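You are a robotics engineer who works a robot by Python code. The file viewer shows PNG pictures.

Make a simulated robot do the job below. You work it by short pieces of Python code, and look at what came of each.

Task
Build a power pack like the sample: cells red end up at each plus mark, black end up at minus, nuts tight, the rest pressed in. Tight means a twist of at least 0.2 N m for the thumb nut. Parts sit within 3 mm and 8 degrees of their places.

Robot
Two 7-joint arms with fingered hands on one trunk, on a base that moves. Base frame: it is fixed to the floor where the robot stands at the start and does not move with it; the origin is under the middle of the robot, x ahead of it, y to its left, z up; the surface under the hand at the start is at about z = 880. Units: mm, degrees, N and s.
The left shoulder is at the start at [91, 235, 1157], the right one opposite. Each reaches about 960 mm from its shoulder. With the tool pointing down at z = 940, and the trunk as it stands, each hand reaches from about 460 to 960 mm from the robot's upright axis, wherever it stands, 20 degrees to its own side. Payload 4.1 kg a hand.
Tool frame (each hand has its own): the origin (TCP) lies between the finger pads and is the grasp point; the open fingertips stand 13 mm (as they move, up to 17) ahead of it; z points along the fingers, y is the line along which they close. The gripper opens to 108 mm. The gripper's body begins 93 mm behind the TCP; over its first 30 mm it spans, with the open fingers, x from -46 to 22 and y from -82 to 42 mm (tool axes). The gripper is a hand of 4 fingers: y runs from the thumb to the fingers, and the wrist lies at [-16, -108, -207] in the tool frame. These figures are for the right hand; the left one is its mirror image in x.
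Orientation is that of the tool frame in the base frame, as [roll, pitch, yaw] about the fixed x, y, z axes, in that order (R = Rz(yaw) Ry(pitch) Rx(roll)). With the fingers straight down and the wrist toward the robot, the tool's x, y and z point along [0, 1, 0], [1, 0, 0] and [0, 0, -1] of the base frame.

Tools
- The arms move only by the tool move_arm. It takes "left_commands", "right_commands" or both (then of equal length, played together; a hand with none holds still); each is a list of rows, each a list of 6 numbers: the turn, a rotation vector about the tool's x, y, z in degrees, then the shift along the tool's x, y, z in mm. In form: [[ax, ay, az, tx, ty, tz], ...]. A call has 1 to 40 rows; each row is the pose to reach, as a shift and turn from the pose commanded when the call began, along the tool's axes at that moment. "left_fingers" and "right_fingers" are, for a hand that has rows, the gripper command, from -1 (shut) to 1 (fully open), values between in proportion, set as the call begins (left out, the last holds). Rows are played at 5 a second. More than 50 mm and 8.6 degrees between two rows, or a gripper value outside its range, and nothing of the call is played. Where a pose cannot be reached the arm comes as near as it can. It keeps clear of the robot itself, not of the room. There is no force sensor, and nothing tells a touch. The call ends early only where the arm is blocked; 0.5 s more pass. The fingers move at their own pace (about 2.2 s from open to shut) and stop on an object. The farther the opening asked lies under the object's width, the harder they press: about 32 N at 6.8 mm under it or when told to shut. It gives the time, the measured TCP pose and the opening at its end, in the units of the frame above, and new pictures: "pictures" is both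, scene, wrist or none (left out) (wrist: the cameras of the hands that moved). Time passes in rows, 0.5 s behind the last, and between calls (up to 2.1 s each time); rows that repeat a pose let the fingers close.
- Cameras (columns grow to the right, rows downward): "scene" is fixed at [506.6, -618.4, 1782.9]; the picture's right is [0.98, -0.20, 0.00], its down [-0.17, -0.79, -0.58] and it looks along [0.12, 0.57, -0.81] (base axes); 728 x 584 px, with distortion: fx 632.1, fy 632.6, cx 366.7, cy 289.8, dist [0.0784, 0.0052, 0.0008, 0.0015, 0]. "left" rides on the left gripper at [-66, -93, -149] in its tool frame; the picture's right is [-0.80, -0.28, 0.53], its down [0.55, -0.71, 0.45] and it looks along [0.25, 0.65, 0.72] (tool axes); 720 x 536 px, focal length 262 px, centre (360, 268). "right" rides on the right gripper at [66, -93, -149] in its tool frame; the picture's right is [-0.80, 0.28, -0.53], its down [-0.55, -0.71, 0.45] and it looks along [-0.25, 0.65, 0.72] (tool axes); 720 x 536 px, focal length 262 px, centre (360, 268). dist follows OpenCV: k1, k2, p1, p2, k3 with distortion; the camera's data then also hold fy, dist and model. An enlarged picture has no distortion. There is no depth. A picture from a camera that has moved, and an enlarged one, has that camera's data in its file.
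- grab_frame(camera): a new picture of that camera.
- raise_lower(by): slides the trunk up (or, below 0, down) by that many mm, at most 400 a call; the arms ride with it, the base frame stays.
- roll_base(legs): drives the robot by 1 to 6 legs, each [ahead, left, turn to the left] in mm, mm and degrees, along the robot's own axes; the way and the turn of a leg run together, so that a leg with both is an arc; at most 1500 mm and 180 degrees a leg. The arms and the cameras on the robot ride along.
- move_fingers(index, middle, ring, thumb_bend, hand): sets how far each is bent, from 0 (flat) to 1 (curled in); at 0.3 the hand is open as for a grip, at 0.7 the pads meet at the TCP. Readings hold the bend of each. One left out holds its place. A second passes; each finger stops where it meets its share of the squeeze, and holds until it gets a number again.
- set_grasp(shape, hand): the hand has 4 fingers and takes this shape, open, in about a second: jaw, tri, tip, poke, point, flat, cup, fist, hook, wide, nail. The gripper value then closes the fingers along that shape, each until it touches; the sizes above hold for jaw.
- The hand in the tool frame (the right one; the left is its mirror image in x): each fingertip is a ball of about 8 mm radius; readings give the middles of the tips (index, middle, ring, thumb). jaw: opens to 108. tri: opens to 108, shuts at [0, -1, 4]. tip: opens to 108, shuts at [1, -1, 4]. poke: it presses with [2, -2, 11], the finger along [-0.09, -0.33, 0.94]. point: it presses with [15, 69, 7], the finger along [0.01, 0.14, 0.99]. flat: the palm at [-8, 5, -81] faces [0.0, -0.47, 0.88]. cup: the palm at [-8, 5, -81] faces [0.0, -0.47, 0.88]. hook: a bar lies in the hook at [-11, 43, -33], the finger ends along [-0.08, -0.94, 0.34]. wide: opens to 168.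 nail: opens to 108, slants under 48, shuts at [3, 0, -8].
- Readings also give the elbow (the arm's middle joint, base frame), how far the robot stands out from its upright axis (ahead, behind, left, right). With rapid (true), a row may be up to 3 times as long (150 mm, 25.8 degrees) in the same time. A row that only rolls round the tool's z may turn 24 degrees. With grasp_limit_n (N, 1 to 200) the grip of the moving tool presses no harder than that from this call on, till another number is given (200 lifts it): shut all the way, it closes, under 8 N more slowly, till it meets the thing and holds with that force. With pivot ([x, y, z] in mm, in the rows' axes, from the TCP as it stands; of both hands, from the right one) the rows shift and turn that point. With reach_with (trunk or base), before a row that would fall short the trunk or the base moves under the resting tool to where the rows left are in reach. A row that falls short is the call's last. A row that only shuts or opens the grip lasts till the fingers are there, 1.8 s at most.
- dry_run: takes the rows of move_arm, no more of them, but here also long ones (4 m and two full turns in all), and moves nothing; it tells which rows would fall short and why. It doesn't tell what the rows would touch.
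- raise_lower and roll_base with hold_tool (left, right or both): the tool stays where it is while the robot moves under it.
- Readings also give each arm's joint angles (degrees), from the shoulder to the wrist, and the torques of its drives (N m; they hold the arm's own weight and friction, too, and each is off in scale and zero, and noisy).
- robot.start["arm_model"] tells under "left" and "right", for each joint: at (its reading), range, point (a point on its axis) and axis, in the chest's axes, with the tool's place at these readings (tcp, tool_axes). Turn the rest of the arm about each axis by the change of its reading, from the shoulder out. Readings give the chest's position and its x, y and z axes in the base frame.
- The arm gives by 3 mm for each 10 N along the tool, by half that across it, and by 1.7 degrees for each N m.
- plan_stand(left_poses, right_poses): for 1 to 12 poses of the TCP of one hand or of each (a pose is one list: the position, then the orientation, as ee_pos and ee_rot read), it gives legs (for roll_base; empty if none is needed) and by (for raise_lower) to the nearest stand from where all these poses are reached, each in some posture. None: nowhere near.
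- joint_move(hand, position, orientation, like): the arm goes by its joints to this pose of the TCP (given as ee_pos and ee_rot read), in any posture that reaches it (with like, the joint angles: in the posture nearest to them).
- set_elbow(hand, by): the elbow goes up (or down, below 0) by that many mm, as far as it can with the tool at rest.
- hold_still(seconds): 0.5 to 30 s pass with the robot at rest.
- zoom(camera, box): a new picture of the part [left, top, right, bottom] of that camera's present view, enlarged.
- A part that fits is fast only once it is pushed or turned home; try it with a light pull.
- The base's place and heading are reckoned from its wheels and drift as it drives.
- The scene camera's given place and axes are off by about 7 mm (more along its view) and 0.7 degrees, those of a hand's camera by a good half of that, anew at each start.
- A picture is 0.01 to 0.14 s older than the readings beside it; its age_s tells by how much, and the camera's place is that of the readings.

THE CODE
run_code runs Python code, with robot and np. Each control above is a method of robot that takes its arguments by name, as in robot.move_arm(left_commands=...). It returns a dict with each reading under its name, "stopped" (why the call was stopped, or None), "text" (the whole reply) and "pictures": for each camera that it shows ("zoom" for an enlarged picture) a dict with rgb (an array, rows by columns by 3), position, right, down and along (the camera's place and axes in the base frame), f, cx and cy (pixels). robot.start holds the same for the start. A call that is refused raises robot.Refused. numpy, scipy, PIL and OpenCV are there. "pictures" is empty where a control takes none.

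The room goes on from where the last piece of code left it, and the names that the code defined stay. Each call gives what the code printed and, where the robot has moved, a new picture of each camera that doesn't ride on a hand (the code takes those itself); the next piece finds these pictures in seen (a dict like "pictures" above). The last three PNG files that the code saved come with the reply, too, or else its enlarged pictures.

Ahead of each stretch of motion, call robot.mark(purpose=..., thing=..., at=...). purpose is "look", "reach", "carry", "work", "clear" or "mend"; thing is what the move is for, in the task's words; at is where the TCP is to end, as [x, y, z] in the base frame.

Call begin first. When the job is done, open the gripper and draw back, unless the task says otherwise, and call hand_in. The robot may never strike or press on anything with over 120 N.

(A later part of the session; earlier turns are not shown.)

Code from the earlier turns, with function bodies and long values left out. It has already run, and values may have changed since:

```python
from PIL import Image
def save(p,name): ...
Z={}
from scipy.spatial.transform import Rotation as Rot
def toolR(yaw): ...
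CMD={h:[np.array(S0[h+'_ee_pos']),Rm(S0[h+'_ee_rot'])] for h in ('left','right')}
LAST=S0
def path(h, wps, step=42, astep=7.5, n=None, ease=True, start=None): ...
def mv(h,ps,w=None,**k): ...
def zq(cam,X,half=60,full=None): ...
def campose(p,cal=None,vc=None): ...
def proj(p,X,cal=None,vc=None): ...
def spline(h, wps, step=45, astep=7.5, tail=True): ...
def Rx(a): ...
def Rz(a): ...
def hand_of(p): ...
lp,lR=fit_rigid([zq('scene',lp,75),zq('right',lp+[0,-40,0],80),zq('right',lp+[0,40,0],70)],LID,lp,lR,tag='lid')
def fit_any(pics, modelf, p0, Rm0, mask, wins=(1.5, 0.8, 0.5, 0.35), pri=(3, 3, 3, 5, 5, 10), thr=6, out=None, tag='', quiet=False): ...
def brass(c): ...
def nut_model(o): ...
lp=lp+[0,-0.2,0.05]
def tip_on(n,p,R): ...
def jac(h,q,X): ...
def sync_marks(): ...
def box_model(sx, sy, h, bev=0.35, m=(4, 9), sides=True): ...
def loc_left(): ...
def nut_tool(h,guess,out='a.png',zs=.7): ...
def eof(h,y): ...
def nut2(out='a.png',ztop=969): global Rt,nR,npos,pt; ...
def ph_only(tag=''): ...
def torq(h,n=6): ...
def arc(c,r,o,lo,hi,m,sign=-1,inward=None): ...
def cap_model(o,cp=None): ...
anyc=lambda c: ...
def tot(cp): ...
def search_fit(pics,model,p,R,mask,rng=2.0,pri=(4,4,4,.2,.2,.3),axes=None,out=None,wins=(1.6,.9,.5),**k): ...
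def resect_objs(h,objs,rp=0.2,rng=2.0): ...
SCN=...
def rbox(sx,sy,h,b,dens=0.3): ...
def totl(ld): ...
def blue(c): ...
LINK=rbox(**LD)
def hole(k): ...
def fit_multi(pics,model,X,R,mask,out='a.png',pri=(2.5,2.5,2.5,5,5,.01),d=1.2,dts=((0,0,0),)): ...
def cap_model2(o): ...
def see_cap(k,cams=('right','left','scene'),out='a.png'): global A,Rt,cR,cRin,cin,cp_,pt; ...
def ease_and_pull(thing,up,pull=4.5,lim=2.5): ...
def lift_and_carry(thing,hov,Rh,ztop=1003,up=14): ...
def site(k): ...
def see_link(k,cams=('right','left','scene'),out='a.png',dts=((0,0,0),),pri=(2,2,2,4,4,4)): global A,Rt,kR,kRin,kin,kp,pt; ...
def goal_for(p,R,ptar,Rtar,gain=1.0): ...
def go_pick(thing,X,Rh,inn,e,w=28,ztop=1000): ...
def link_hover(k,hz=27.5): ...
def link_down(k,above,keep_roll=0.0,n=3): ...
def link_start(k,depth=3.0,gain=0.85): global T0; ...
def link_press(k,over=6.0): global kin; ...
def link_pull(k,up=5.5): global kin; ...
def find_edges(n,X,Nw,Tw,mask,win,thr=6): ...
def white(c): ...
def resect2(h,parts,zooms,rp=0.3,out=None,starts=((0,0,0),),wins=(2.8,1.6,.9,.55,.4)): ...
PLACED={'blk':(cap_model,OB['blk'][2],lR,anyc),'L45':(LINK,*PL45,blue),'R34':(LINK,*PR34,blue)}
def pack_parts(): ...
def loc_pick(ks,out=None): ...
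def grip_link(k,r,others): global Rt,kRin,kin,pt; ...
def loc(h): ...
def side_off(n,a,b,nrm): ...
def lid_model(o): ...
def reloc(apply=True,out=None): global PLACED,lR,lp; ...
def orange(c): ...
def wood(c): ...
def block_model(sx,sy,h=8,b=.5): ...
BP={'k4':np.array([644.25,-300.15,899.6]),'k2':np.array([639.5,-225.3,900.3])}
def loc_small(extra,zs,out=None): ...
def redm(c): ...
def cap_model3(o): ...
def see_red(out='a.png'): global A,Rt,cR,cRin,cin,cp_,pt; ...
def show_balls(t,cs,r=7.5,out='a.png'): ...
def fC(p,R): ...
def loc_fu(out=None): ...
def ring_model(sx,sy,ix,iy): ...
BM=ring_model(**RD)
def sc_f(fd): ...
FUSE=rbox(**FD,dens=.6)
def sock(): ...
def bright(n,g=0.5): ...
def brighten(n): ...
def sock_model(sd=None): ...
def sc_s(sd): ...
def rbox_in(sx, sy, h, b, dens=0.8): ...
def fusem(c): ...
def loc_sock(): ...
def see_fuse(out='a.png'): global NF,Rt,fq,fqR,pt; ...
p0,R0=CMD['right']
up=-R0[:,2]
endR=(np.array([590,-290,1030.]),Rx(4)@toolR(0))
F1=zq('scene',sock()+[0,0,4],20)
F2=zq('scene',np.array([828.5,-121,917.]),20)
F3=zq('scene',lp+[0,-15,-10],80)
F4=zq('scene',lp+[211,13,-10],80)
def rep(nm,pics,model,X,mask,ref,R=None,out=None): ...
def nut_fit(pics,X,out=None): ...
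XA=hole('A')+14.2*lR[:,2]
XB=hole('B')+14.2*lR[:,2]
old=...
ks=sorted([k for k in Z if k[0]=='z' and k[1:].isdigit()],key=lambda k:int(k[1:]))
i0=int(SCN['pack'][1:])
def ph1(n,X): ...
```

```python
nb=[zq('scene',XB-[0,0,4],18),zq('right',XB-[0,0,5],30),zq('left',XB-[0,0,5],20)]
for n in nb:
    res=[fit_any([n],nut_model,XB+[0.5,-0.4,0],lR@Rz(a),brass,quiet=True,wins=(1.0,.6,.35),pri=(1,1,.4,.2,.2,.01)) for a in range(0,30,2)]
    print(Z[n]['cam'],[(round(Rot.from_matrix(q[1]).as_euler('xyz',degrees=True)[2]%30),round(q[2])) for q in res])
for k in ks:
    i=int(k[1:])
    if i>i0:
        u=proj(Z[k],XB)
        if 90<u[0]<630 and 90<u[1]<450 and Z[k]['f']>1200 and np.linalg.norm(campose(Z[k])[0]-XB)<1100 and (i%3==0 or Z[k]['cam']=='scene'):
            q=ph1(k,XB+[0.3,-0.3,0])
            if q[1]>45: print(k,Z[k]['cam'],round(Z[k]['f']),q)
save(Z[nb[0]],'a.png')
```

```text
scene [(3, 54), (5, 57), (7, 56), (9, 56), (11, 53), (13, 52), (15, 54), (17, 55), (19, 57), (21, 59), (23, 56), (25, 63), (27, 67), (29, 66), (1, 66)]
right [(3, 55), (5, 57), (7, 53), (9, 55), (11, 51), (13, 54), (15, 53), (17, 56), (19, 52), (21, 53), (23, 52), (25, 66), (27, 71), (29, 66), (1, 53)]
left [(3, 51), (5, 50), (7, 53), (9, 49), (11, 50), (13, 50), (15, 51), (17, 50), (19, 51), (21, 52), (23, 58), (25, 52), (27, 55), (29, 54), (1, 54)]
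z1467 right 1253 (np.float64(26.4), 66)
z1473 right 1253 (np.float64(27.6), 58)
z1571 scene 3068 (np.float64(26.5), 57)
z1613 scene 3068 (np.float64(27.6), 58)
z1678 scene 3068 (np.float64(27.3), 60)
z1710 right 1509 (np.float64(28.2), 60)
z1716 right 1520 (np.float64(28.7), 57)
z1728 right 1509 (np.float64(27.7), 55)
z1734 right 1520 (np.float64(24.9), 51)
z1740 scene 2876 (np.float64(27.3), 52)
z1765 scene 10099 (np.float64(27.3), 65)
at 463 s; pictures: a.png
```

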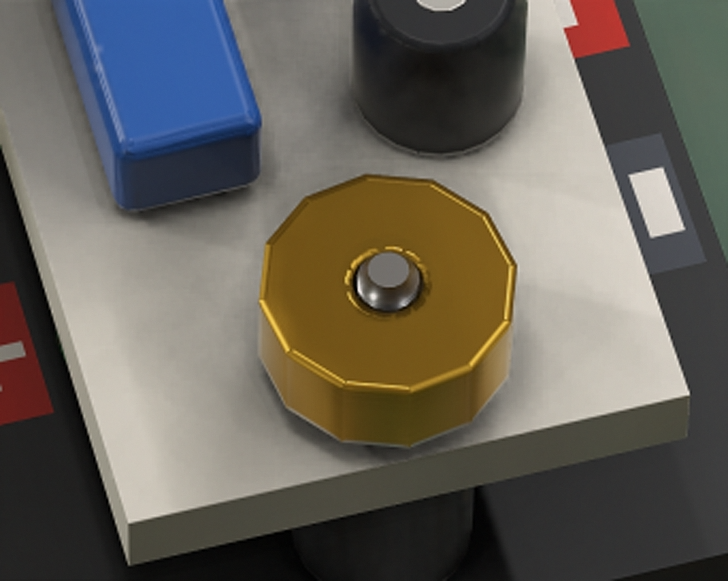

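```python
p0,R0=CMD['left']; endL=(np.array([550,240,1050.]),R0)
robot.mark(purpose='clear',thing='power pack',at=endL[0].tolist())
mv('left',path('left',[endL],step=22),w=108)
print(LAST['left_gripper_width'],LAST['right_gripper_width'])
save(Z[zq('scene',lp+[105,-10,-15],135)],'a.png'); save(robot.grab_frame(camera='left')['pictures']['left'],'b.png')
```

```text
left t 464.9 pos [ 549.5  240.  1049.7] err [-0.5  0.  -0.3] rot [173.6, 13.7, 64.3] rerr [-0.09, 0.11, 0.05] w 103.7 tips [[-10.3, 61.9, 2.7], [8.6, 61.0, 3.9], [26.8, -7.1, -59.7], [7.3, -61.3, 2.2]]
103.7 102.6
at 465 s; pictures: scene, a.png, b.png
```

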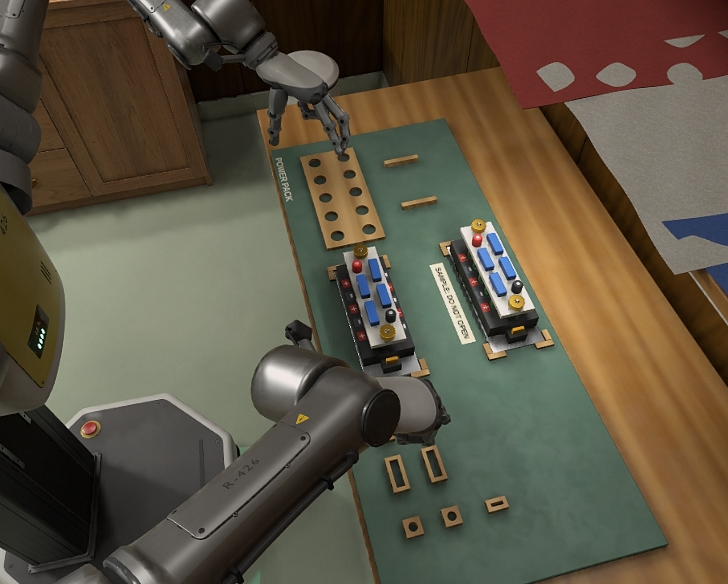

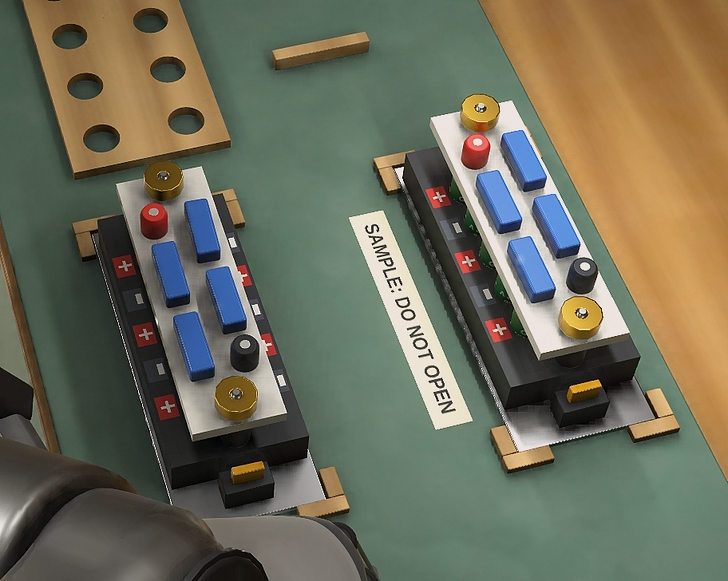

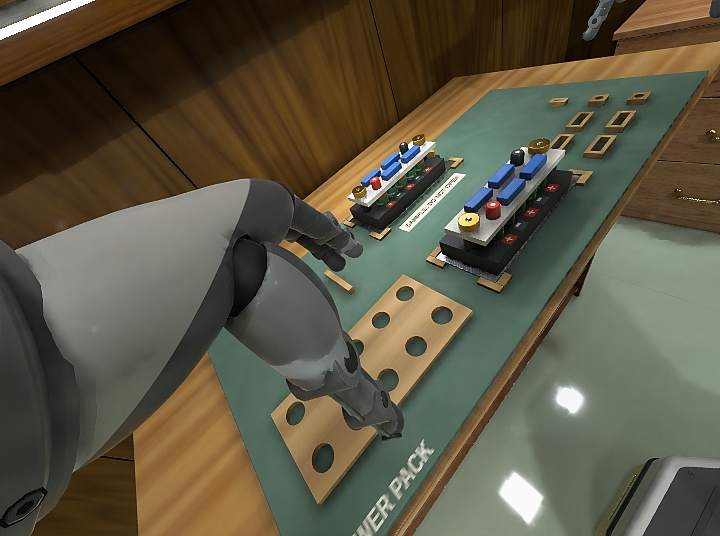

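Request:
hand_in()

```text
Handed in.
```

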